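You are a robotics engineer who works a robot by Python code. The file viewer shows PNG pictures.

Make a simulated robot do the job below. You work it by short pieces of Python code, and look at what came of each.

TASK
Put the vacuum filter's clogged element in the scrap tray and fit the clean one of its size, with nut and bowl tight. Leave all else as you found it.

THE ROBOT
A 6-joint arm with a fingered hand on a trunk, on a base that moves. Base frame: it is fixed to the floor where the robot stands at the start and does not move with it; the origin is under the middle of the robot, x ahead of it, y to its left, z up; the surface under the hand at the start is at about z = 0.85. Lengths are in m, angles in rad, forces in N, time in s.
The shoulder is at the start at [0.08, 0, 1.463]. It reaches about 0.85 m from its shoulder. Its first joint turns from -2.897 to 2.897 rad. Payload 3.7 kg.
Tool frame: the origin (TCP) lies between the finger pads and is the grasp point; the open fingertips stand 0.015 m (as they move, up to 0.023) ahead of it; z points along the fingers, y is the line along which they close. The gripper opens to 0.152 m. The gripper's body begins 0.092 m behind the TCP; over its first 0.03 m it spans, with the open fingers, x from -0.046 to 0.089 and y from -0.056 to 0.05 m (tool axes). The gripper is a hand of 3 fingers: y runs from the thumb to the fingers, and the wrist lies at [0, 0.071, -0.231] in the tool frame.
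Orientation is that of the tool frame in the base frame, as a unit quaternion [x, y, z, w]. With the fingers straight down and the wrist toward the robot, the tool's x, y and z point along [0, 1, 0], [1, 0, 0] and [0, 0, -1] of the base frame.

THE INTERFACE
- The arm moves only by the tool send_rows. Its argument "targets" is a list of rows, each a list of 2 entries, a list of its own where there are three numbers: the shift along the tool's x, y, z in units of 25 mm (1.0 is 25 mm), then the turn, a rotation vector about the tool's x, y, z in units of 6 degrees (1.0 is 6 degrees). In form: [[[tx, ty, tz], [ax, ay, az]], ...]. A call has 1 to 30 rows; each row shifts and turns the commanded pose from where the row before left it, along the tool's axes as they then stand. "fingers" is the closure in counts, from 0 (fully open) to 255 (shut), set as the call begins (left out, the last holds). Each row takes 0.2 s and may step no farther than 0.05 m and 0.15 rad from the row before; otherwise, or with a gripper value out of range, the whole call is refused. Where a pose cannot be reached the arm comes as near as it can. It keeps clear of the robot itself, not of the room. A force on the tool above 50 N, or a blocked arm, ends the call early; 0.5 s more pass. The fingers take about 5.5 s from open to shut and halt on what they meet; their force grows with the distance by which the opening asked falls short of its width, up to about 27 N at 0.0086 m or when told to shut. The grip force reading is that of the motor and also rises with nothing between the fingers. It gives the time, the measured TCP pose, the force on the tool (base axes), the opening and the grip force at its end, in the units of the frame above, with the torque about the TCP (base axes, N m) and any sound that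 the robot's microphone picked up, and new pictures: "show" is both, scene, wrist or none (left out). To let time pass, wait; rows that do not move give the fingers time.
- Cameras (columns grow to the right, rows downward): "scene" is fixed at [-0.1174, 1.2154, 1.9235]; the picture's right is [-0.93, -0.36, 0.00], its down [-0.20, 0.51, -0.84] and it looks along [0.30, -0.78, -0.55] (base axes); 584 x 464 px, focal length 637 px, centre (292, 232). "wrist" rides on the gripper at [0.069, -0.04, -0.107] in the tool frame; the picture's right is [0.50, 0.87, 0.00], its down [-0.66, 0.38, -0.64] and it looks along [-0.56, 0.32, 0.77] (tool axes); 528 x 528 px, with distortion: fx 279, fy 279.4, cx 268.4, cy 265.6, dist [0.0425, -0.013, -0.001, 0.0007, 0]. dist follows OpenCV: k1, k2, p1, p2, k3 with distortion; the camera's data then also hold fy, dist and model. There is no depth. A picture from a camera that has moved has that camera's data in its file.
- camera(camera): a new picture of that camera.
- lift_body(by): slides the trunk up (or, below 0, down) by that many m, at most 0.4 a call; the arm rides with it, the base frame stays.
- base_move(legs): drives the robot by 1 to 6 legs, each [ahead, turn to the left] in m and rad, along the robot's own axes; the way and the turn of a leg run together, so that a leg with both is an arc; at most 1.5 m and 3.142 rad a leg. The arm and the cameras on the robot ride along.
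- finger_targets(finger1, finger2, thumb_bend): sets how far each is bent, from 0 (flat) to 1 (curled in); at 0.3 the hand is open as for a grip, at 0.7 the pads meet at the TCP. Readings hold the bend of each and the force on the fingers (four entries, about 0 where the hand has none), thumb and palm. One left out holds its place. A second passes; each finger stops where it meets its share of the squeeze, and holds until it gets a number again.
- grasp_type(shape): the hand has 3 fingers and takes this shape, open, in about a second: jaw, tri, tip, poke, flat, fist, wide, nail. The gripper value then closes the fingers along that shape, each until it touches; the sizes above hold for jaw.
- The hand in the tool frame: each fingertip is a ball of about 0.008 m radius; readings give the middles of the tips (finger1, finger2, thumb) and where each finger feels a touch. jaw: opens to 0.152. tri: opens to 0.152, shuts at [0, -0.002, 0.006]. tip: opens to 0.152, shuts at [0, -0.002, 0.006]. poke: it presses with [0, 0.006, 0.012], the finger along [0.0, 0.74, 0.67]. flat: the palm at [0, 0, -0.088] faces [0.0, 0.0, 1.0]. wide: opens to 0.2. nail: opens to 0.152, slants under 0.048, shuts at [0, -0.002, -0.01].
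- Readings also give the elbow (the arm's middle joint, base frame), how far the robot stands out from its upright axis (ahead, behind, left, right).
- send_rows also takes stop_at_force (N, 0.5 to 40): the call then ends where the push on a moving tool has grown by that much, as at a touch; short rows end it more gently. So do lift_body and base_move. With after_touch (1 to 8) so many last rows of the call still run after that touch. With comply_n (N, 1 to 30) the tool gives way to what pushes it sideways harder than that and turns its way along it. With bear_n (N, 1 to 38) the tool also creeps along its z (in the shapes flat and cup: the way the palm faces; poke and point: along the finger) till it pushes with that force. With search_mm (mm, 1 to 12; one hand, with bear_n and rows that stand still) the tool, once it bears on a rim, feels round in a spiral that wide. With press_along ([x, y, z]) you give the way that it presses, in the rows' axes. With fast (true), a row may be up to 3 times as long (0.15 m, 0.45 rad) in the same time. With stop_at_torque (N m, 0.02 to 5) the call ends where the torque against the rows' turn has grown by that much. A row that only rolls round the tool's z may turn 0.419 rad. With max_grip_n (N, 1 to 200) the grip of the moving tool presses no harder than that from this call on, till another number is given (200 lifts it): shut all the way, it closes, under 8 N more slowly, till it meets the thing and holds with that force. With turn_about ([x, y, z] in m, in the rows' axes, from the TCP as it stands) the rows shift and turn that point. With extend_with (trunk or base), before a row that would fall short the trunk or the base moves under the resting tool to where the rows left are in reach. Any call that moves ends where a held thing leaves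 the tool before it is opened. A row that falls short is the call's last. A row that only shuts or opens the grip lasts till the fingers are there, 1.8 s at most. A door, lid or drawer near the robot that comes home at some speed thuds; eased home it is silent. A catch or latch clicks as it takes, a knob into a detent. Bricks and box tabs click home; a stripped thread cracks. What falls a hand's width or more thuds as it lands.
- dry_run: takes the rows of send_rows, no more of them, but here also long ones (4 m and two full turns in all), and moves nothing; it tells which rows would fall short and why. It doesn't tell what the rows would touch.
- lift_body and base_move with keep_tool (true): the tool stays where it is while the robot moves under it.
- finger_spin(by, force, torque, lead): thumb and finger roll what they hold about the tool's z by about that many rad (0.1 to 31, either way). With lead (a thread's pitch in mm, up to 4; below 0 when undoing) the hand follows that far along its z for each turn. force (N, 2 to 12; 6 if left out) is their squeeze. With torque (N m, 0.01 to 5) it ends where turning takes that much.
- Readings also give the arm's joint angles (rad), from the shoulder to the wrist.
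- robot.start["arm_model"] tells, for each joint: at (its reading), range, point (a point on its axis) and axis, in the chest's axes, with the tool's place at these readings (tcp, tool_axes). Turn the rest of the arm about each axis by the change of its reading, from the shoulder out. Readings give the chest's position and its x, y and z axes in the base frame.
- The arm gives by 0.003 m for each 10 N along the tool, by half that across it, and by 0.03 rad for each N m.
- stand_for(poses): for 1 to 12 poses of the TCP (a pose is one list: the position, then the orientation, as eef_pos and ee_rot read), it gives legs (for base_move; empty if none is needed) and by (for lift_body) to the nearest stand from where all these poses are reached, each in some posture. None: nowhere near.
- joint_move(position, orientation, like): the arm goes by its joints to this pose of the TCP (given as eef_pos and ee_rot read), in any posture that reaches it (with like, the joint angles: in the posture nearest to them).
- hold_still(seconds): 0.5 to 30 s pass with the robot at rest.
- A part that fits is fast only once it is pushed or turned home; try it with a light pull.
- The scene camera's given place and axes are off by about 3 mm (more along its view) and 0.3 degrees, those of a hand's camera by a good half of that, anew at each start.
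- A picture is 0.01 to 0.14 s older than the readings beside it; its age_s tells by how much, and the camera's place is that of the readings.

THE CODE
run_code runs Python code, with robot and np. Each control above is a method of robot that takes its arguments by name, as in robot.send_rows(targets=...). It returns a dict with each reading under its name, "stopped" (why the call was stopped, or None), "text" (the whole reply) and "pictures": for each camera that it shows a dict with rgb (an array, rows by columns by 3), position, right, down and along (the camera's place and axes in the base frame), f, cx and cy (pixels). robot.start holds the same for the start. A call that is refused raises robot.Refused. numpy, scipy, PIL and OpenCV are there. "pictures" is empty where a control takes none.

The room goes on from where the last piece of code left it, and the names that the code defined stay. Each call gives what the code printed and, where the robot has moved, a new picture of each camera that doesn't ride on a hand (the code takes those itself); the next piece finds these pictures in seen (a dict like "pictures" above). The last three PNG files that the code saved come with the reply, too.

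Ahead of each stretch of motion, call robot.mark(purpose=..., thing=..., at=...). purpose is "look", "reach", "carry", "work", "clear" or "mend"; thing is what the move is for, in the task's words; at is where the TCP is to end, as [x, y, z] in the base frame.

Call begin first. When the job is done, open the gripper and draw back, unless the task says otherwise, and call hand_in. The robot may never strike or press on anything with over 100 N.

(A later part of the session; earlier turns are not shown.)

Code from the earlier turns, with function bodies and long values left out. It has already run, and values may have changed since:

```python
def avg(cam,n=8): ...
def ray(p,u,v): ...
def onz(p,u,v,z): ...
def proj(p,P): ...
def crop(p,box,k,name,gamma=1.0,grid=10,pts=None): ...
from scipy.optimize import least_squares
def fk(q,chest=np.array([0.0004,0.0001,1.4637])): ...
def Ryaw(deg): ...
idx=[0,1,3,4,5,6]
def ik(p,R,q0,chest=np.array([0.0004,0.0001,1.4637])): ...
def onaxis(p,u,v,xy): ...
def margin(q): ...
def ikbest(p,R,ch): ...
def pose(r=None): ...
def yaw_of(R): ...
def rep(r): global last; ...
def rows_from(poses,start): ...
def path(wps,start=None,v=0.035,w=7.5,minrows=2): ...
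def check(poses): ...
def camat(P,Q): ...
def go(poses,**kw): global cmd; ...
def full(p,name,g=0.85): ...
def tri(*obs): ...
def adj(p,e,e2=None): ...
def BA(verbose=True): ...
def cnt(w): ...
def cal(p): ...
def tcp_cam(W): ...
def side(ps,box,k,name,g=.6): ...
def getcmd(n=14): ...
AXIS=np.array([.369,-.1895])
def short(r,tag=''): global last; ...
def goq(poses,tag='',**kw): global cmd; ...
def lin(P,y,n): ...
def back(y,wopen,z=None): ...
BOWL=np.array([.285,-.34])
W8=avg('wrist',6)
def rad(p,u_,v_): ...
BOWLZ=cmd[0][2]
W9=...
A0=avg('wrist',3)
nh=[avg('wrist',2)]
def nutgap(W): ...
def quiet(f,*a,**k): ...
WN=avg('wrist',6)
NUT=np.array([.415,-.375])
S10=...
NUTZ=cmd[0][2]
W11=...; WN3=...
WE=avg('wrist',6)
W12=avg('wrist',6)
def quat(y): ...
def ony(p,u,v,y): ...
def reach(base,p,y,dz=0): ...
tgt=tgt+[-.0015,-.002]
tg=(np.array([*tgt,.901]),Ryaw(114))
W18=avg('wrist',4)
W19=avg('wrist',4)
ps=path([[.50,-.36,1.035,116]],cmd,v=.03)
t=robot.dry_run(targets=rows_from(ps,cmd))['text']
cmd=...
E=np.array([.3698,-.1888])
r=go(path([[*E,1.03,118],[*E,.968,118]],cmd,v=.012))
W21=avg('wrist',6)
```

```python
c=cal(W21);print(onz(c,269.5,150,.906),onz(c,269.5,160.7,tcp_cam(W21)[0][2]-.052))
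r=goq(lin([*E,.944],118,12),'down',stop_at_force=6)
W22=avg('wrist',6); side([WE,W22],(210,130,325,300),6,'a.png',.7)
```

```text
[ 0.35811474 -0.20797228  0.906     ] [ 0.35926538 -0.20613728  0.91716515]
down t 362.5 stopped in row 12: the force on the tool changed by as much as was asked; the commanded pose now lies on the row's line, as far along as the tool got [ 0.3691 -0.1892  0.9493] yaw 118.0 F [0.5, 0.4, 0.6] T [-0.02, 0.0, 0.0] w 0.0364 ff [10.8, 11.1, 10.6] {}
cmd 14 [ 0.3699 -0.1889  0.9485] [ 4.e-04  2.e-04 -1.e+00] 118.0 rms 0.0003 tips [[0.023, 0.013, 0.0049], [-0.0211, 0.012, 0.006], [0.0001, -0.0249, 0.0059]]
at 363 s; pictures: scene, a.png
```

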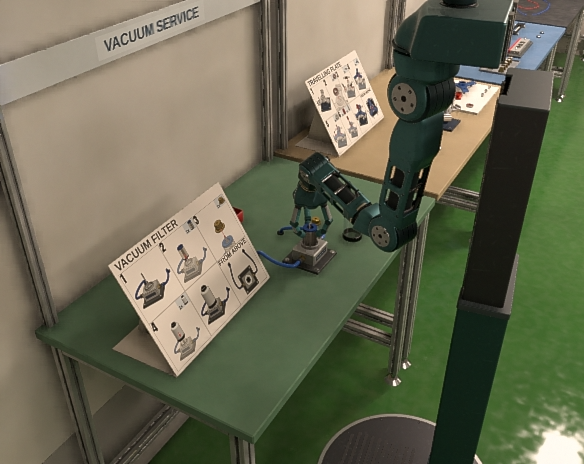

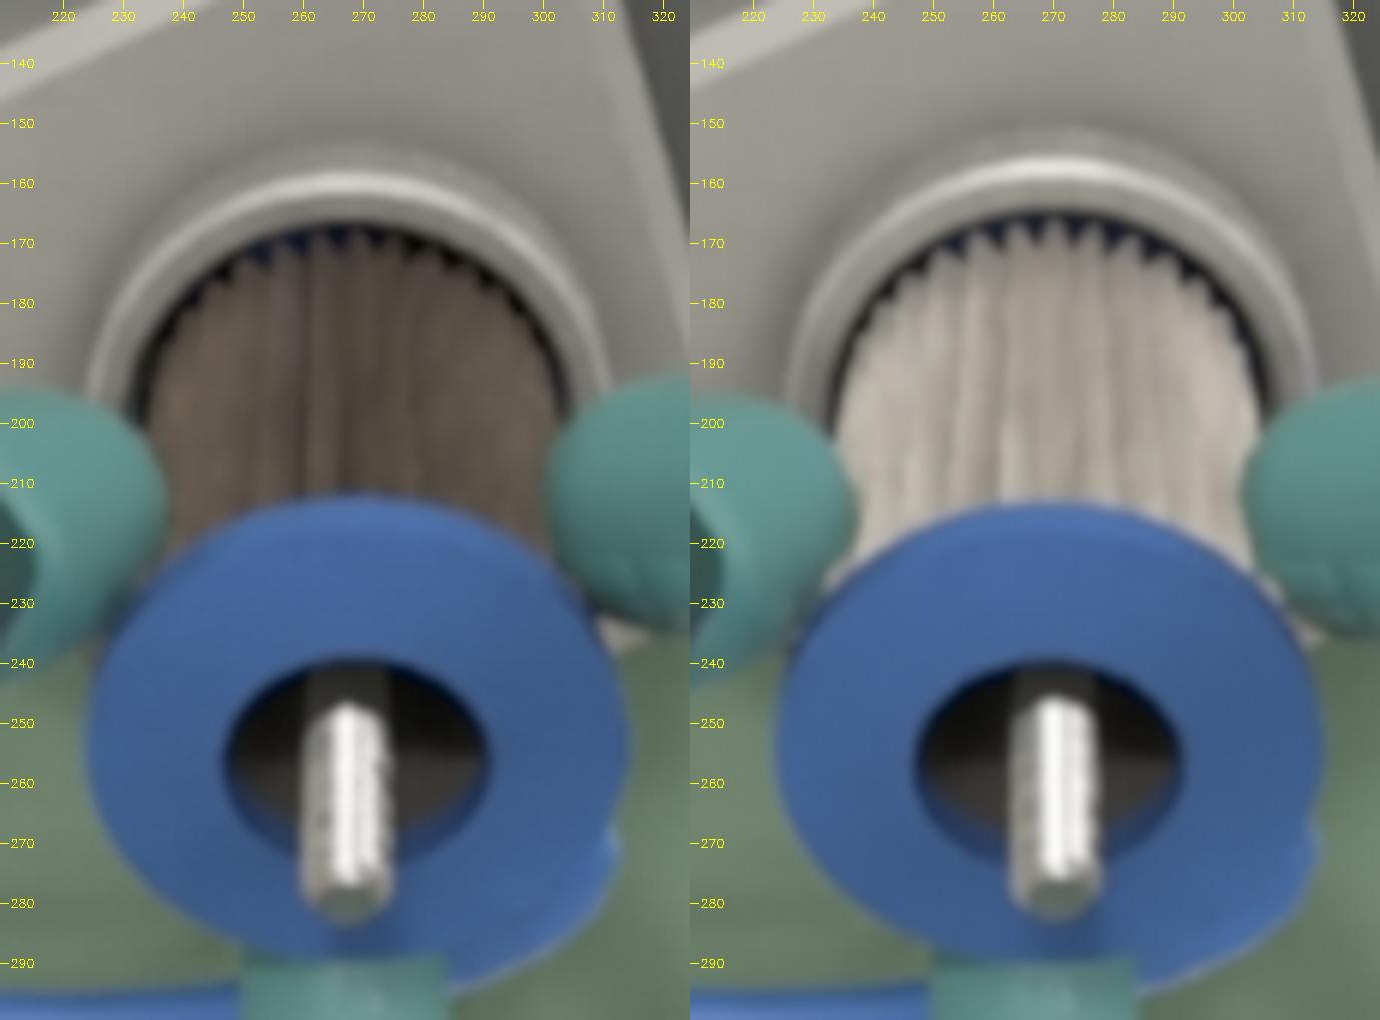

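```python
robot.mark(purpose='clear',thing='clean element',at=[*E,.995])
goq([cmd],'open',fingers=cnt(.052))
W23=avg('wrist',6); side([W11,W23],(210,130,325,300),6,'a.png',.7)
robot.mark(purpose='reach',thing='nut',at=[*NUT,NUTZ])
ps=path([[*E,.997,118],[.39,-.28,.98,115],[.412,-.362,.92,111],[*NUT,.892,110],[*NUT,NUTZ+.0007,110]],cmd,v=.022)
r=go(ps)
W24=avg('wrist',6); side([WN3,W24],(210,170,325,285),6,'b.png')
S24=avg('scene',12);side([S10,S24],(288,195,333,260),14,'c.png')
```

```text
open t 363.7 None [ 0.3689 -0.1891  0.9488] yaw 118.0 F [0.04, 0.08, 0.56] T [0.0, -0.03, 0.0] w 0.0517 ff [0.1, 0.0, 0.0] {}
t 367.4 stop: None p [ 0.4139 -0.3736  0.869 ] yaw 110.3 z [ 0.    -0.002 -1.   ] F [-0.5, -0.1, 0.5] T [-0.01, 0.0, 0.03] w 0.0518 gf 0.1
  ff [0.0, 0.0, 0.0, 0.0, 0.0, 0.0] tips [[0.0296, 0.0168, 0.006], [-0.0298, 0.0174, 0.0057], [-0.0003, -0.0335, 0.0064]] q [0.78, 0.48, 0.0, 0.93, -0.396, -0.799, -2.512] chest [-0.0049, 0.0009, 1.4617]
   {"joints allow a turn about the tool's z of": [0.698, -0.175]}
at 367 s; pictures: scene, a.png, b.png, c.png
```

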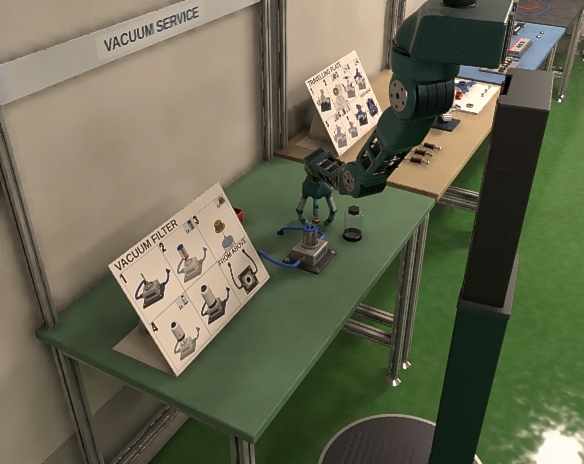

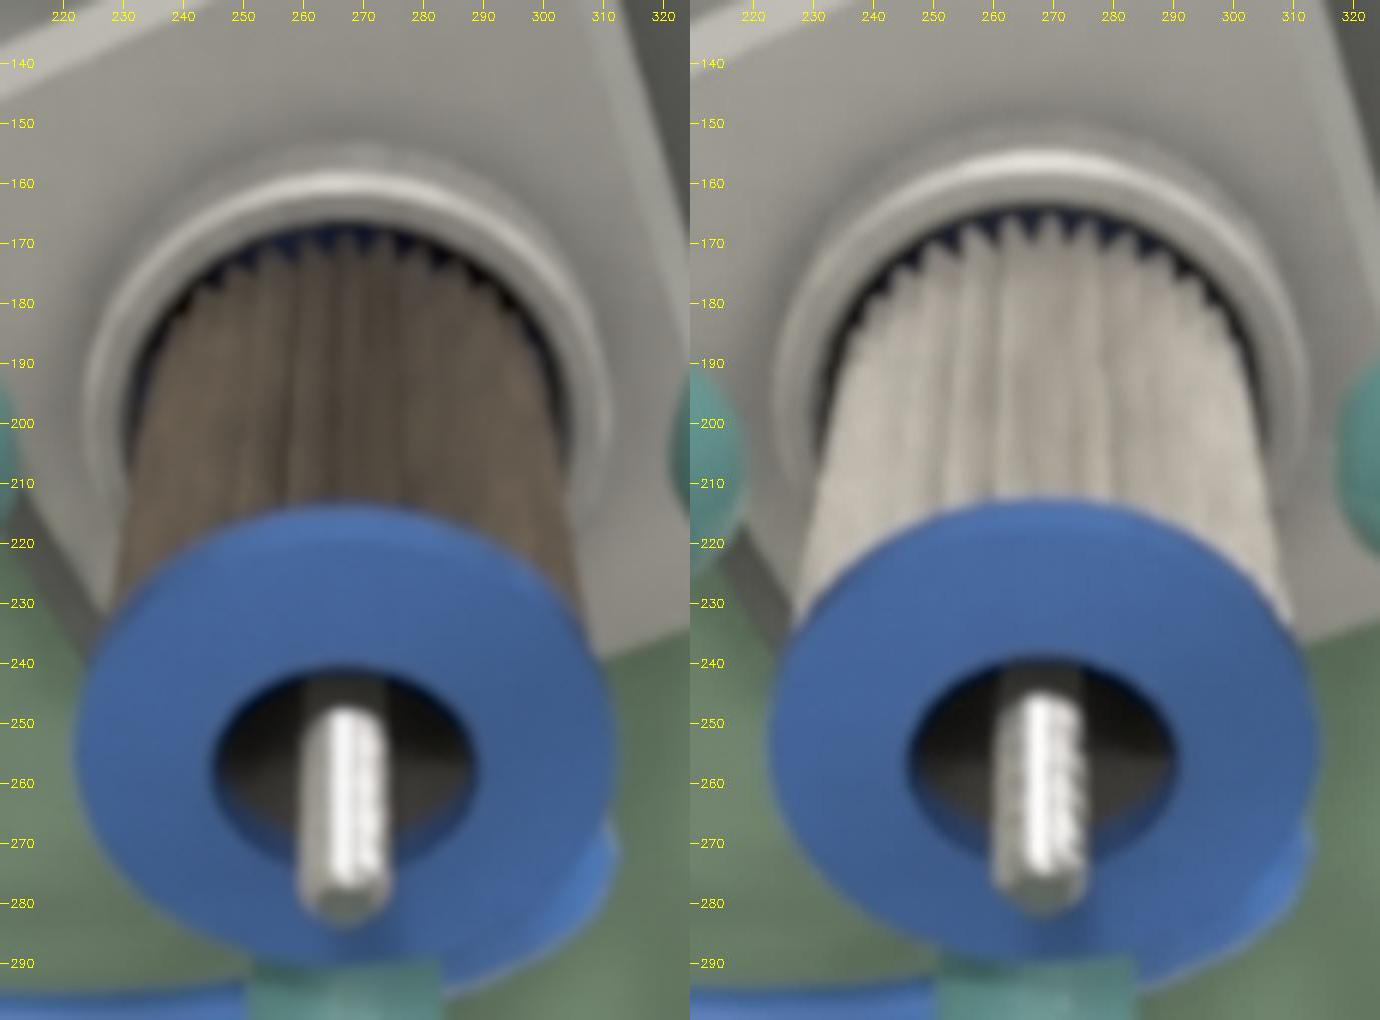

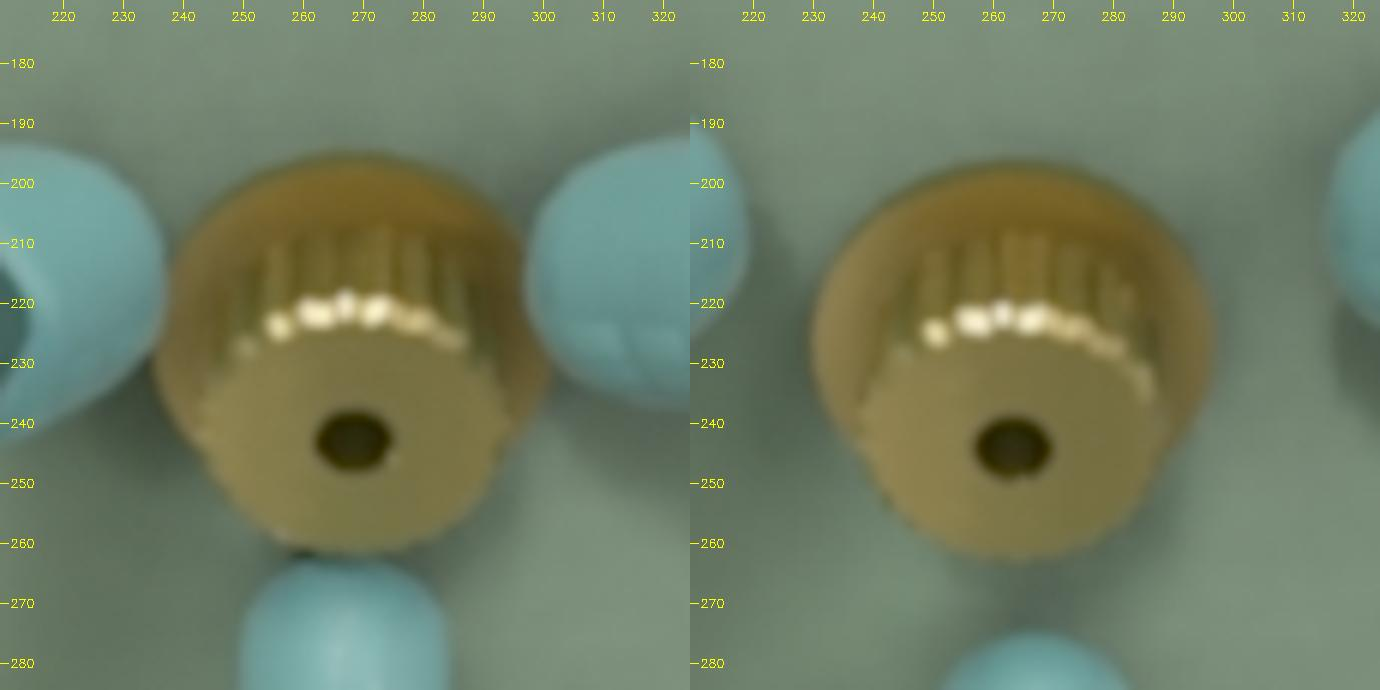

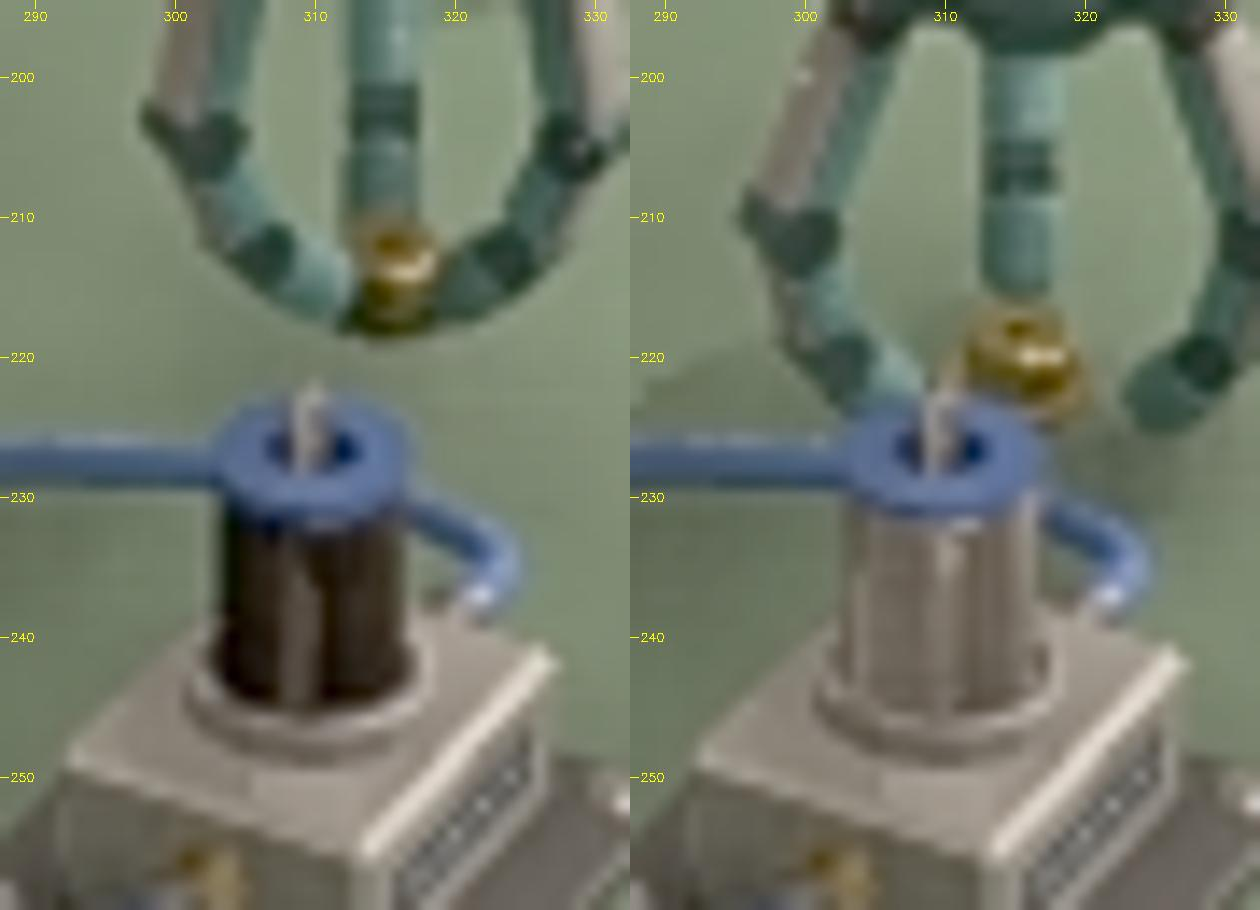

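```python
tg=(np.array([NUT[0]+.0015,NUT[1]-.001,NUTZ+.0007]),Ryaw(110))
r=go([tg]*8,fingers=255,max_grip_n=12)
W25=avg('wrist',4)
assert .017<r['gripper_width']<.026 and min(r['finger forces'][i] for i in (0,1,4))>2
robot.mark(purpose='carry',thing='nut',at=[*AXIS,.981])
ps=path([[*tg[0][:2],.9,110],[.398,-.305,.99,121],[*AXIS,1.008,136],[*AXIS,.995,136]],cmd,v=.022)
t=robot.dry_run(targets=rows_from(ps,cmd))['text'];print(t,len(ps))
if t.startswith('every'):
    r=go(ps)
    W26=avg('wrist',8); side([WN,W25,W26],(210,130,325,285),4,'a.png')
```

```text
t 369.2 stop: None p [ 0.4164 -0.3761  0.8682] yaw 110.3 z [ 0.    -0.002 -1.   ] F [0.0, -0.6, -0.4] T [0.0, 0.03, 0.02] w 0.0196 gf 11.9
  ff [10.8, 11.0, 0.0, 0.0, 9.8, 0.0] tips [[0.0159, 0.0093, 0.0054], [-0.0151, 0.0083, 0.0056], [-0.0001, -0.0164, 0.0061]] q [0.778, 0.49, 0.0, 0.911, -0.4, -0.792, -2.506] chest [-0.005, 0.001, 1.4617]
   {'mean force': [0.09, 0.01, 0.05], 'touch': [[0.0108, 0.0057, 0.0062], [-0.0097, 0.006, 0.0058], [-0.0001, -0.0126, 0.0067]], "joints allow a turn about the tool's z of": [0.698, -0.175]}
every row is in reach
fingertips at the last pose, as now bent (base frame): [[0.351, -0.195, 0.989], [0.373, -0.173, 0.989], [0.381, -0.202, 0.989]] 15
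t 372.6 stop: None p [ 0.368  -0.1911  0.9949] yaw 135.9 z [-0.001  0.002 -1.   ] F [0.1, 0.5, -0.1] T [-0.02, 0.02, -0.02] w 0.0196 gf 12.2
  ff [11.1, 11.0, 0.0, 0.1, 9.8, 0.1] tips [[0.0159, 0.0093, 0.0054], [-0.0151, 0.0083, 0.0056], [-0.0001, -0.0164, 0.0061]] q [0.536, 0.014, 0.0, 2.094, -0.152, -1.429, -2.936] chest [-0.0049, 0.0008, 1.4617]
   {'touch': [[0.0108, 0.0053, 0.0059], [-0.0097, 0.0059, 0.0062], [-0.0004, -0.0116, 0.0059]], "joints allow a turn about the tool's z of": [1.222, 0.0]}
at 373 s; pictures: scene, a.png
```

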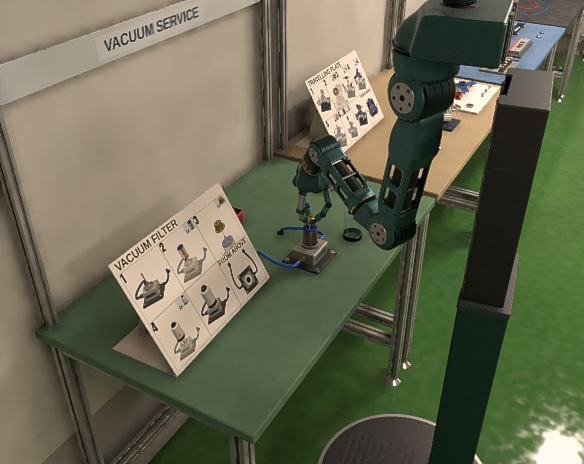

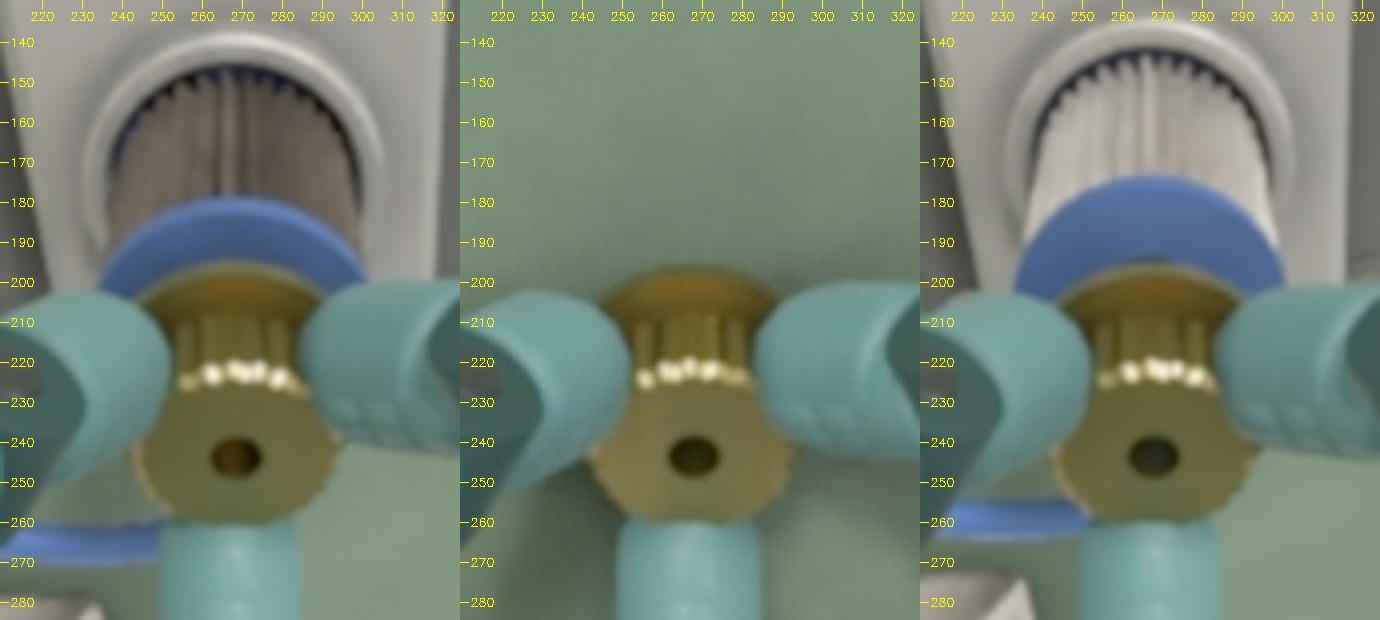

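```python
from scipy.ndimage import map_coordinates, gaussian_filter
def surf_pts():
    c=np.array([.3695,-.1915]);a=np.radians(-9.1);ex=np.array([np.cos(a),np.sin(a)]);ey=np.array([-ex[1],ex[0]]);P=[]
    for s in np.arange(-.063,.0631,.001):
        for t in np.arange(-.063,.0631,.001):
            xy=c+s*ex+t*ey;rr=np.hypot(s,t)
            if abs(s)<.0375 and abs(t)<.042:
                if rr>.029: P.append([*xy,.8958])
                elif .0205<rr<.026: P.append([*xy,.9055])
            elif abs(s)>.039 : P.append([*xy,.861 if np.hypot(abs(s)-.0475,abs(t)-.0487)<.006 else .857])
    return np.array(P)
SP=surf_pts()
def register(Wr,Wc,vmax=185):
    cr,cc=cal(Wr),cal(Wc)
    uv=proj(cr,SP);u2=proj(cc,SP)
    ok=np.ones(len(SP),bool)
    for w in (uv,u2): ok&=(w[:,1]>5)&(w[:,1]<vmax)&~((np.abs(w[:,0]-267)<36)&(w[:,1]>160))
    P=SP[ok];uv=uv[ok]
    def prep(W):
        g=W['rgb'].mean(2);return gaussian_filter(g,1.2)-gaussian_filter(g,5)
    a=map_coordinates(prep(Wr),uv[:,::-1].T,order=1);g=prep(Wc)
    def f(e):
        b=map_coordinates(g,proj(adj(cc,e*1e-3),P)[:,::-1].T,order=1)
        return np.r_[(a-b)/8,e[:3]/1.5,e[3:]/2]
    s=least_squares(f,np.zeros(6),loss='soft_l1',diff_step=None,x_scale=1)
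    return cr,adj(cc,s.x*1e-3),s.x
def flange_edge(W):
    a=W['rgb'].astype(float);b=(a[188:206,262:273,0]-a[188:206,262:273,2]).mean(1);th=(b[:3].mean()+b[-3:].mean())/2
    i=np.argmax(b>th);return 188+i-1+(th-b[i-1])/(b[i]-b[i-1])
def nutpos(c,W):
    _,vh,uh,_=nutgap(W);z=c['position'][2]-.107-.001
    return onz(c,uh,vh,z),onz(c,uh,flange_edge(W),z-.016)
for Wr in (nh[-2],nh[-3],nh[-4],WN):
    cr,cc,e=register(Wr,W26)
    a,b=nutpos(cr,Wr),nutpos(cc,W26)
    print(e.round(1),'cam move',(cc['position']-cr['position']).round(4),'nut top move',(b[0]-a[0]).round(4),'flange',(b[1]-a[1]).round(4))
print(nutgap(W26),flange_edge(W26),nutgap(nh[-2]),flange_edge(nh[-2]))
```

```text
[-0.1 -1.6  0.  -5.7  0.   1.1] cam move [-0.0006 -0.0024  0.0156] nut top move [-0.0005 -0.0017  0.0156] flange [-0.0009 -0.002   0.0156]
[-2.4 -0.9 -1.3 -4.6  1.6  3.6] cam move [-0.001  -0.0025  0.0157] nut top move [-0.0002 -0.0014  0.0157] flange [-0.0006 -0.002   0.0157]
[-1.4 -1.9 -1.8 -2.5  3.8  4.2] cam move [-0.001  -0.0027  0.0159] nut top move [-0.0002 -0.0012  0.0159] flange [-0.0006 -0.0018  0.0159]
[-0.2 -1.2 -0.8 -5.8  1.3  2.3] cam move [-0.0009 -0.0026  0.0114] nut top move [-0.0002 -0.0015  0.0114] flange [-0.0004 -0.0013  0.0114]
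(np.float64(173.44), np.float64(243.61), np.float64(268.0), np.float64(71.44)) 194.91938325991188 (np.float64(183.03), np.float64(245.13), np.float64(267.41), np.float64(62.22)) 197.16071428571428
at 373 s; pictures: none, as the robot has not moved
```

```python
N=AXIS+[.0004,.0015]
r=goq(lin([*N,.9925],136,2),'align')
W27=avg('wrist',8)
def nutoff(Wc):
    out=[]
    for Wr in (nh[-2],nh[-3],nh[-4],WN):
        cr,cc,e=register(Wr,Wc);a,b=nutpos(cr,Wr),nutpos(cc,Wc);out.append((b[0]-a[0]+b[1]-a[1])/2)
    print(np.round(out,4));return np.mean(out,0)
o=nutoff(W27)
if np.hypot(*o[:2])<.0007:
    r=goq(lin([*N,.976],136,11),'down',stop_at_force=4)
    W28=avg('wrist',8);nutoff(W28);print(nutgap(W28));side([nh[-2],W28],(210,170,325,285),6,'a.png')
```

```text
align t 373.3 None [ 0.3697 -0.1877  0.9921] yaw 135.9 F [0.0, 0.8, -0.3] T [0.02, 0.02, 0.03] w 0.0196 ff [11.1, 11.0, 9.8] {}
[[0.0002 0.0003 0.0133]
 [0.0004 0.0005 0.0133]
 [0.0005 0.0007 0.0135]
 [0.0006 0.0008 0.0091]]
at 373 s; pictures: scene
```

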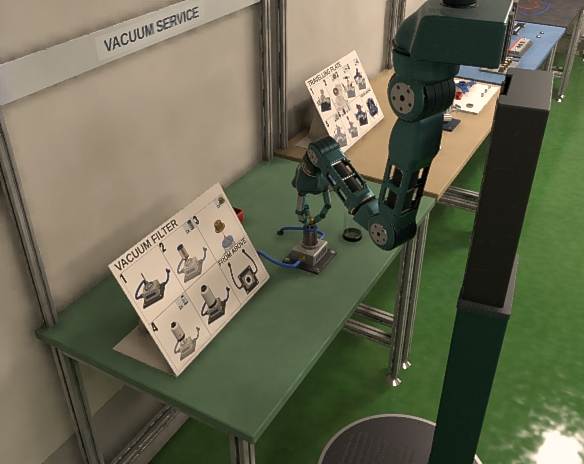

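```python
N=N+[-.0003,-.0005]
ps=[(np.array([*N,z]),Ryaw(136)) for z in np.linspace(.9915,.976,11)]
r=goq(ps,'down',stop_at_force=4)
W28=avg('wrist',8);nutoff(W28);print(nutgap(W28));side([nh[-2],W28],(210,170,325,285),6,'a.png')
```

```text
down t 375.9 stopped in row 10: the force on the tool changed by as much as was asked; the commanded pose now lies on the row's line, as far along as the tool got [ 0.3693 -0.1912  0.9807] yaw 135.9 F [0.6, -1.0, 0.3] T [0.0, 0.0, 0.0] w 0.0199 ff [12.6, 11.6, 10.8] {}
cmd 14 [ 0.3689 -0.1888  0.9807] [-3.e-04 -0.e+00 -1.e+00] 136.01 rms 0.00026 tips [[0.0159, 0.0089, 0.0058], [-0.0149, 0.009, 0.006], [-0.0001, -0.0169, 0.0049]]
[[-0.0001 -0.0004  0.0006]
 [ 0.0001 -0.0002  0.0003]
 [ 0.0002 -0.0001  0.0007]
 [ 0.0004  0.     -0.0037]]
(np.float64(183.46), np.float64(243.88), np.float64(267.79), np.float64(60.48))
at 376 s; pictures: scene, a.png
```

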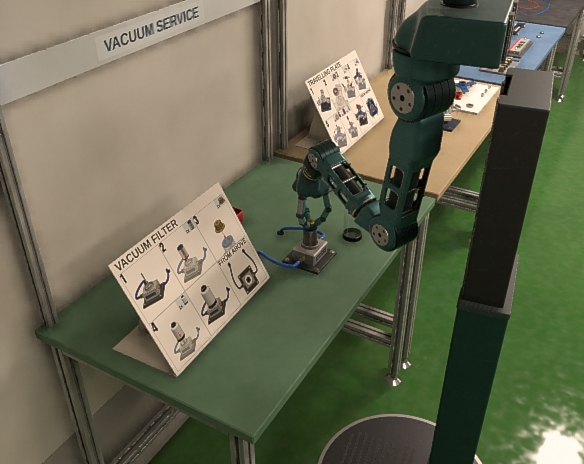

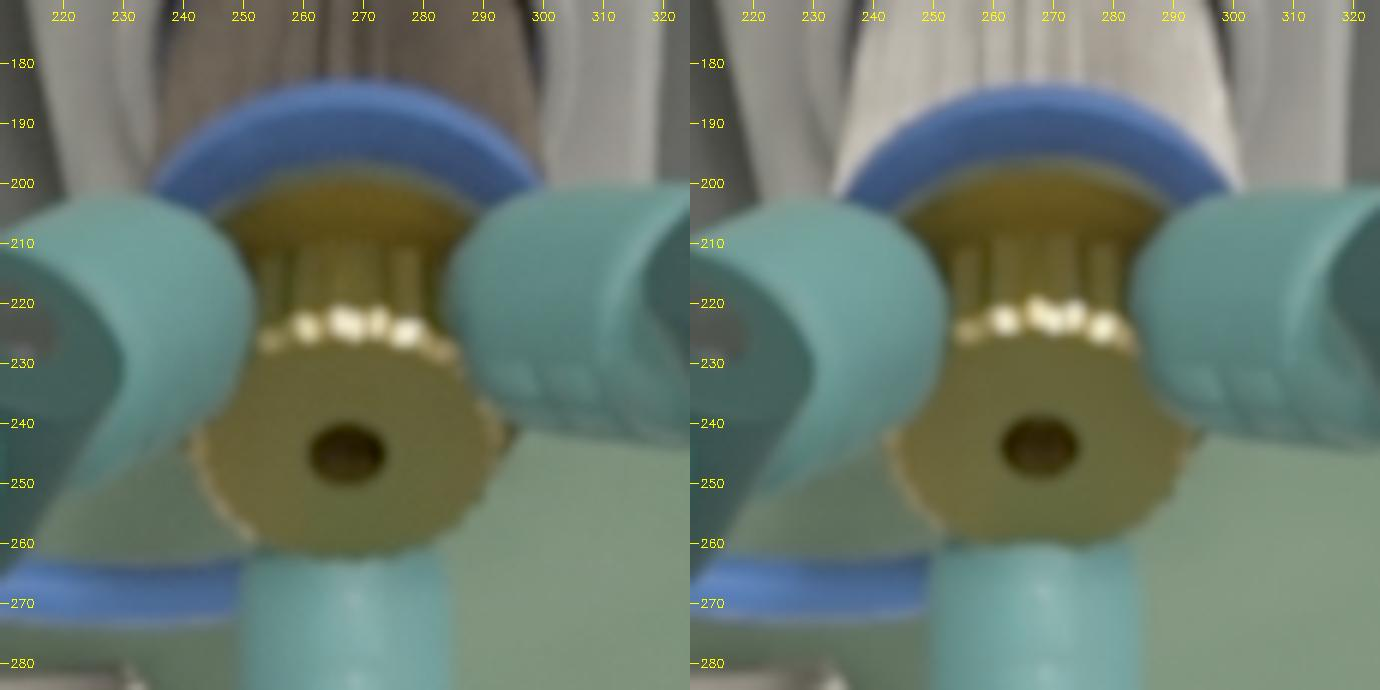

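```python
robot.mark(purpose='work',thing='nut',at=[*AXIS,.9765])
zg=.9805;on_deg=0;th=[]
def tighten(y,z,n,tq,**kw):
    ps=lin([*AXIS,z],y,n); ps=[(np.array([*p[:2],z]),R) for p,R in ps]
    return goq(ps,'TURN',stop_at_torque=tq,**kw)
r=tighten(62,zg-.0018,9,.2);on_deg+=74
for i in range(4):
    if r['stopped']: break
    zg-=.0002
    quiet(back,137,.033,zg)
    quiet(goq,[cmd],'shut',fingers=255)
    th.append(avg('wrist',2));print(np.array(nutgap(th[-1])))
    r=tighten(62,zg-.0014,9,.2);on_deg+=75
W29=avg('wrist',4);side([th[0],th[-1],W29] if th else [W29],(210,170,325,285),4,'a.png')
```

```text
TURN t 378.1 None [ 0.3689 -0.1915  0.9804] yaw 62.0 F [-0.7, -0.7, 3.0] T [0.04, 0.02, 0.04] w 0.02 ff [14.5, 11.1, 11.0] {}
[184.13 244.55 268.97  60.41]
TURN t 384.1 None [ 0.3683 -0.1897  0.9792] yaw 62.1 F [-1.8, -0.9, 0.2] T [0.03, -0.06, 0.03] w 0.0186 ff [11.7, 12.4, 11.0] {}
[184.33 244.4  269.72  60.04]
TURN t 390.1 None [ 0.3687 -0.1908  0.9786] yaw 62.1 F [-1.7, -2.3, 1.5] T [-0.01, 0.0, 0.01] w 0.0197 ff [11.9, 9.9, 12.5] {}
[184.01 243.82 269.3   59.82]
TURN t 396.3 None [ 0.368  -0.1916  0.9796] yaw 61.8 F [-0.2, -2.8, 3.4] T [-0.03, 0.02, 0.05] w 0.0207 ff [8.4, 7.7, 9.2] {}
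[184.18 244.5  269.19  60.3 ]
TURN t 402.4 None [ 0.3692 -0.191   0.9775] yaw 62.0 F [-1.1, -3.2, 0.1] T [-0.02, -0.07, 0.03] w 0.0213 ff [11.4, 11.8, 10.9] {}
at 402 s; pictures: scene, a.png
```

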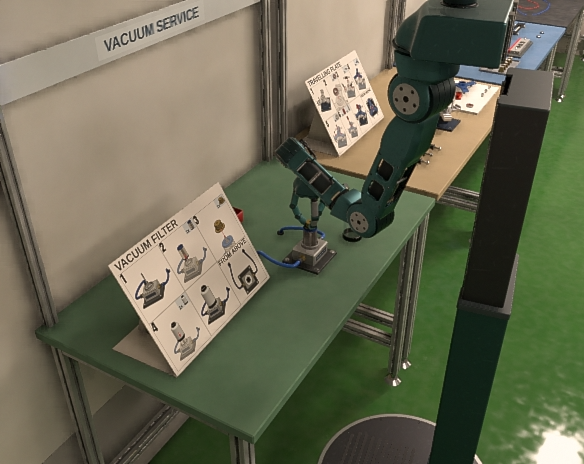

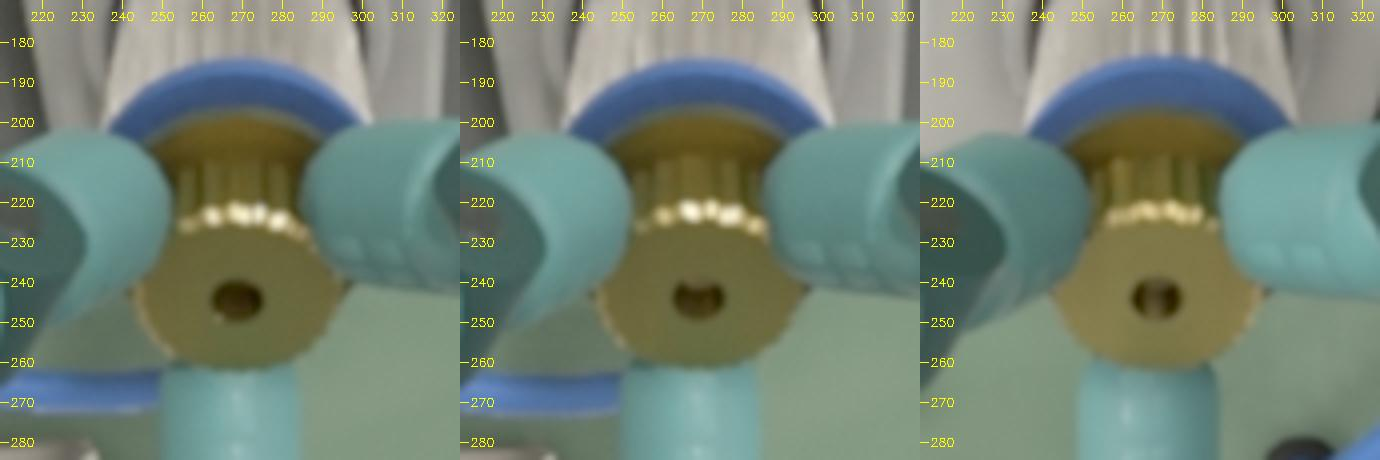

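```python
AXIS=np.array([.3686,-.19])
for i in range(16):
    if r['stopped']: break
    zg-=.0002
    quiet(back,137,.033,zg)
    quiet(goq,[cmd],'shut',fingers=255)
    th.append(avg('wrist',2))
    r=tighten(62,zg-.001,9,.2);on_deg+=137-yaw_of(pose()[1])
    if abs(r['ft_torque'][2])>.13: break
print(on_deg,r['text'])
W29=avg('wrist',4);side([th[-8],th[-1],W29,A0],(225,175,310,275),4,'a.png')
```

```text
TURN t 408.6 None [ 0.3672 -0.1896  0.9789] yaw 61.9 F [-3.0, 2.1, 0.7] T [0.05, -0.01, 0.03] w 0.0197 ff [11.6, 11.0, 10.6] {}
TURN t 414.4 None [ 0.3682 -0.1904  0.9783] yaw 62.1 F [-1.8, -0.5, 0.6] T [-0.02, 0.02, 0.04] w 0.0208 ff [11.0, 9.3, 11.4] {}
TURN t 420.6 None [ 0.3676 -0.19    0.9779] yaw 62.1 F [-2.4, -0.9, 0.0] T [0.01, 0.0, 0.01] w 0.0218 ff [10.8, 9.7, 11.0] {}
TURN t 427.0 None [ 0.3662 -0.1899  0.9789] yaw 62.1 F [0.0, 0.1, -0.1] T [0.03, 0.01, 0.02] w 0.022 ff [9.4, 7.0, 7.9] {}
TURN t 433.4 None [ 0.3685 -0.1894  0.978 ] yaw 62.2 F [-2.2, -1.2, 0.3] T [-0.07, 0.02, 0.0] w 0.0228 ff [10.4, 8.7, 10.1] {}
TURN t 439.6 None [ 0.3685 -0.1903  0.978 ] yaw 62.2 F [-2.4, 0.6, 0.4] T [-0.02, 0.03, 0.05] w 0.0217 ff [10.8, 9.6, 10.6] {}
TURN t 445.8 None [ 0.3668 -0.1898  0.978 ] yaw 62.2 F [-2.6, 0.2, -0.3] T [0.07, 0.03, 0.04] w 0.0226 ff [12.5, 8.4, 10.3] {}
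TURN t 452.1 None [ 0.3684 -0.1894  0.9775] yaw 62.6 F [0.7, 0.4, 1.7] T [0.01, -0.03, 0.04] w 0.0204 ff [10.0, 10.1, 8.4] {}
TURN t 458.1 None [ 0.3675 -0.1896  0.9776] yaw 62.5 F [-3.0, -0.8, 0.1] T [0.02, 0.03, 0.03] w 0.0205 ff [14.5, 10.2, 9.8] {}
TURN t 464.4 None [ 0.3684 -0.1901  0.9771] yaw 62.5 F [-0.7, 1.9, 2.4] T [0.01, -0.01, 0.03] w 0.0217 ff [12.0, 10.8, 10.8] {}
TURN t 471.1 None [ 0.3681 -0.1907  0.9763] yaw 62.5 F [-2.0, -0.4, 0.3] T [0.01, 0.04, 0.05] w 0.0225 ff [10.4, 9.7, 10.5] {}
TURN t 478.3 None [ 0.3679 -0.1908  0.9761] yaw 62.3 F [-0.1, -0.7, -0.1] T [0.05, 0.03, 0.06] w 0.022 ff [8.0, 6.5, 6.8] {}
TURN t 484.6 None [ 0.3689 -0.1903  0.9759] yaw 62.2 F [-1.4, -1.6, 2.3] T [0.02, 0.03, 0.03] w 0.0216 ff [9.0, 7.9, 8.5] {}
TURN t 490.6 None [ 0.3674 -0.1887  0.9753] yaw 62.6 F [-2.7, -0.2, 0.4] T [0.03, 0.05, 0.03] w 0.0232 ff [12.5, 9.4, 10.1] {}
TURN t 497.3 None [ 0.3669 -0.1908  0.9762] yaw 62.9 F [-2.4, 0.3, 3.4] T [0.01, 0.04, 0.21] w 0.0207 ff [12.7, 10.3, 11.6] {}
1494.0021518693716 time: 497.3
eef_pos: [0.3669, -0.1908, 0.9762]
ee_rot: [0.234, 0.972, -0.003, -0.002]
contact_force: [-2.4, 0.3, 3.4]
ft_torque: [0.01, 0.04, 0.21]
gripper_width: 0.0207
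grasp_force: 12.1
shape: tip
bend: [0.65, 0.65, 0.65]
finger forces: [12.7, 10.3, 0.0, 0.0, 11.6, 0.0]
fingertips: [[0.0153, 0.0085, 0.0061], [-0.0152, 0.009, 0.005], [-0.0004, -0.0165, 0.0066]]
touch: [[0.0111, 0.0059, 0.0057], [-0.0112, 0.0058, 0.0048], [-0.0001, -0.0104, 0.0065]]
joint angles: [0.379, 0.185, 0.0, 1.799, -0.764, -1.944, -1.778]
elbow: [0.1625, -0.0321, 1.1332]
joints allow a turn about the tool's z of: [0.0, -1.222]
trunk travel left (down, up): [-0.823, 0.017]
robot x, y, heading: [-0.0088, 0.0024, 0.002]
stands out: [0.464, 0.268, 0.304, 0.304]
chest position: [-0.006, 0.0022, 1.4627]
chest axes: [[1.0, 0.004, 0.0004], [-0.004, 1.0, 0.0], [-0.0004, 0.0, 1.0]]
at 497 s; pictures: scene, a.png
```

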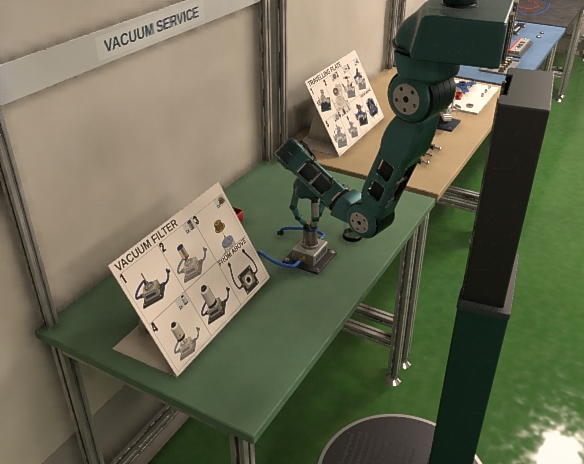

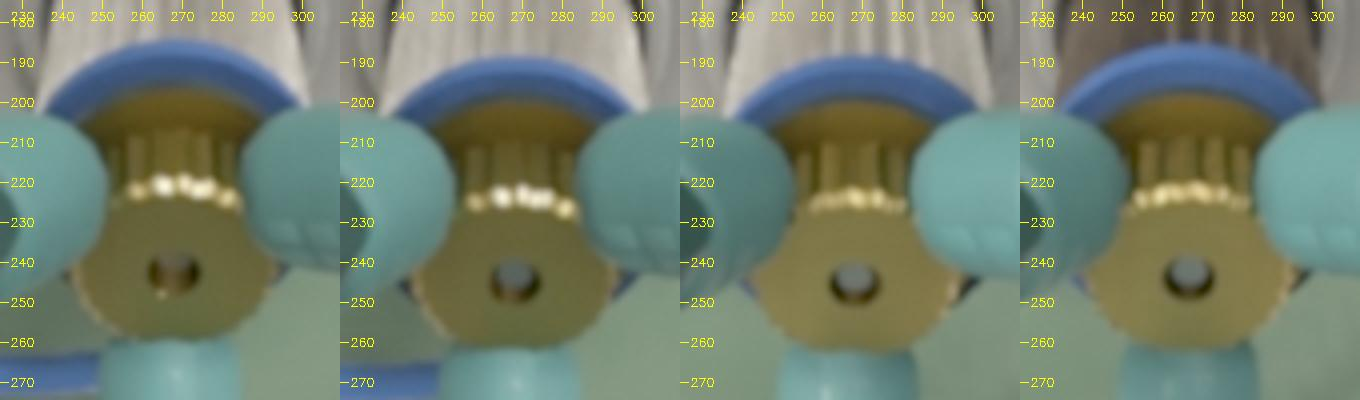

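```python
cmd=getcmd()
goq([cmd],'open',fingers=cnt(.033))
goq(lin([*AXIS,.9765],95,4),'back')
goq([cmd]*2,'shut',fingers=255,max_grip_n=25)
B0=avg('wrist',4)
r=goq(lin([*AXIS,.976],65,12),'snug',stop_at_torque=.35);print(r['text'])
B1=avg('wrist',4);side([B0,B1],(210,170,325,285),6,'a.png')
```

```text
cmd 14 [ 0.3686 -0.1901  0.9758] [ 3.e-04  0.e+00 -1.e+00] 62.61 rms 0.0003 tips [[0.015, 0.009, 0.0059], [-0.016, 0.009, 0.0049], [0.0001, -0.0172, 0.0061]]
open t 499.2 None [ 0.3667 -0.1909  0.9763] yaw 63.2 F [-0.14, 0.11, 0.66] T [0.0, 0.01, -0.03] w 0.0328 ff [0.0, 0.0, 0.0] {}
back t 500.4 None [ 0.3694 -0.1892  0.9768] yaw 95.3 F [-0.1, -0.4, 0.6] T [0.04, 0.01, 0.0] w 0.0324 ff [0.1, 0.0, 0.0] {}
shut t 501.8 None [ 0.3696 -0.1892  0.9764] yaw 95.2 F [0.31, 0.15, 0.13] T [0.2, 0.04, 0.08] w 0.0204 ff [20.7, 20.3, 19.8] {}
snug t 505.8 stopped in row 8: the torque grew by the amount asked; the commanded pose is now the measured one [ 0.3694 -0.1894  0.9763] yaw 77.6 F [0.1, 0.2, -0.1] T [0.16, -0.04, 0.21] w 0.0205 ff [22.9, 22.5, 21.2] {}
cmd 14 [ 0.3687 -0.1897  0.9759] [ 0.003   0.0078 -1.    ] 77.18 rms 0.00026 tips [[0.016, 0.009, 0.0061], [-0.015, 0.0091, 0.0061], [0.0, -0.017, 0.005]]
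time: 505.8
eef_pos: [0.3694, -0.1894, 0.9763]
ee_rot: [0.108, 0.994, 0.006, 0.0]
contact_force: [0.1, 0.2, -0.1]
ft_torque: [0.16, -0.04, 0.21]
gripper_width: 0.0205
grasp_force: 24.4
shape: tip
bend: [0.65, 0.65, 0.64]
finger forces: [22.9, 22.5, 0.0, 0.0, 21.2, 0.1]
fingertips: [[0.0165, 0.0092, 0.0057], [-0.0158, 0.0089, 0.0057], [0.0006, -0.0167, 0.0051]]
touch: [[0.0126, 0.0093, 0.0129], [-0.0135, 0.0049, 0.0126], [0.0004, -0.0112, 0.0055]]
joint angles: [0.389, 0.136, 0.0, 1.869, -0.696, -1.801, -1.977]
elbow: [0.1489, -0.0277, 1.1288]
joints allow a turn about the tool's z of: [0.349, -1.047]
trunk travel left (down, up): [-0.823, 0.017]
robot x, y, heading: [-0.0088, 0.0024, 0.002]
stands out: [0.443, 0.268, 0.304, 0.304]
chest position: [-0.0055, 0.0018, 1.4627]
chest axes: [[1.0, 0.0039, 0.0], [-0.0039, 1.0, 0.0002], [0.0, -0.0002, 1.0]]
stopped in row 8: the torque grew by the amount asked; the commanded pose is now the measured one
at 506 s; pictures: scene, a.png
```

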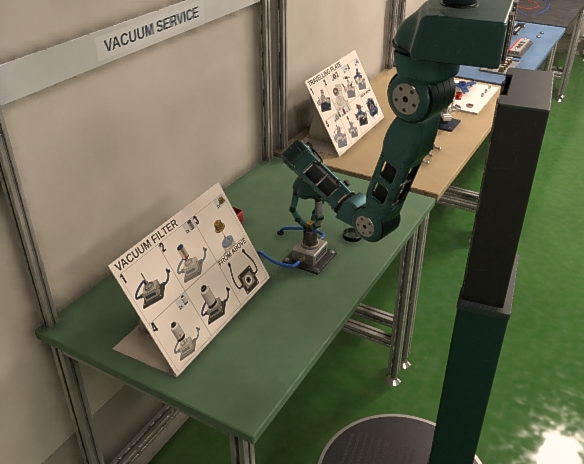

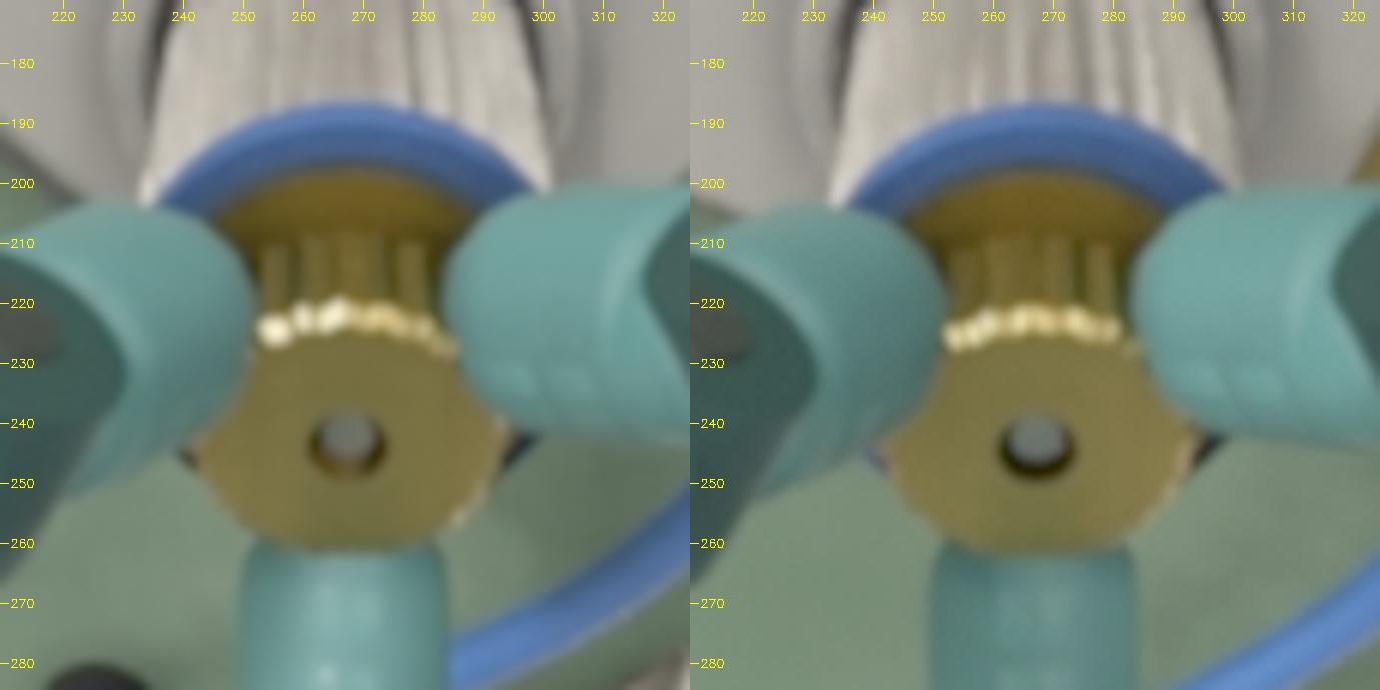

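```python
robot.mark(purpose='clear',thing='nut',at=[*AXIS,1.0])
goq([cmd],'open',fingers=cnt(.046))
W30=avg('wrist',4)
robot.mark(purpose='reach',thing='bowl',at=[*BOWL,BOWLZ+.001])
Bt=BOWL+[.0005,.0005]
ps=path([[*AXIS,1.0,80],[.325,-.27,1.003,88],[*Bt,.977,95],[*Bt,BOWLZ+.001,95]],cmd,v=.02)
t=robot.dry_run(targets=rows_from(ps,cmd))['text'];print(t,len(ps))
if t.startswith('every'):
    r=go(ps)
    W31=avg('wrist',6); side([W8,W31],(205,105,335,285),5,'a.png'); side([W8,W31],(305,310,405,440),7,'b.png');side([W9,W30],(210,130,325,285),6,'c.png')
```

```text
open t 507.2 None [ 0.3697 -0.1903  0.9755] yaw 77.3 F [-0.01, -0.08, 0.16] T [-0.03, -0.01, -0.01] w 0.046 ff [0.0, 0.0, 0.0] {}
every row is in reach
fingertips at the last pose, as now bent (base frame): [[0.257, -0.326, 0.947], [0.311, -0.321, 0.948], [0.288, -0.37, 0.948]] 13
t 510.3 stop: None p [ 0.2859 -0.3401  0.953 ] yaw 95.0 z [ 0.002  0.002 -1.   ] F [-0.2, -0.5, 0.0] T [0.0, -0.02, 0.01] w 0.0461 gf 0.0
  ff [0.1, 0.1, 0.0, 0.0, 0.0, 0.0] tips [[0.0273, 0.0156, 0.007], [-0.0273, 0.0154, 0.0061], [0.0001, -0.0308, 0.0057]] q [0.93, 0.136, 0.0, 1.775, -0.356, -1.311, -2.601] chest [-0.0053, 0.0018, 1.4627]
   {"joints allow a turn about the tool's z of": [1.222, -0.349]}
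at 510 s; pictures: scene, a.png, b.png, c.png
```

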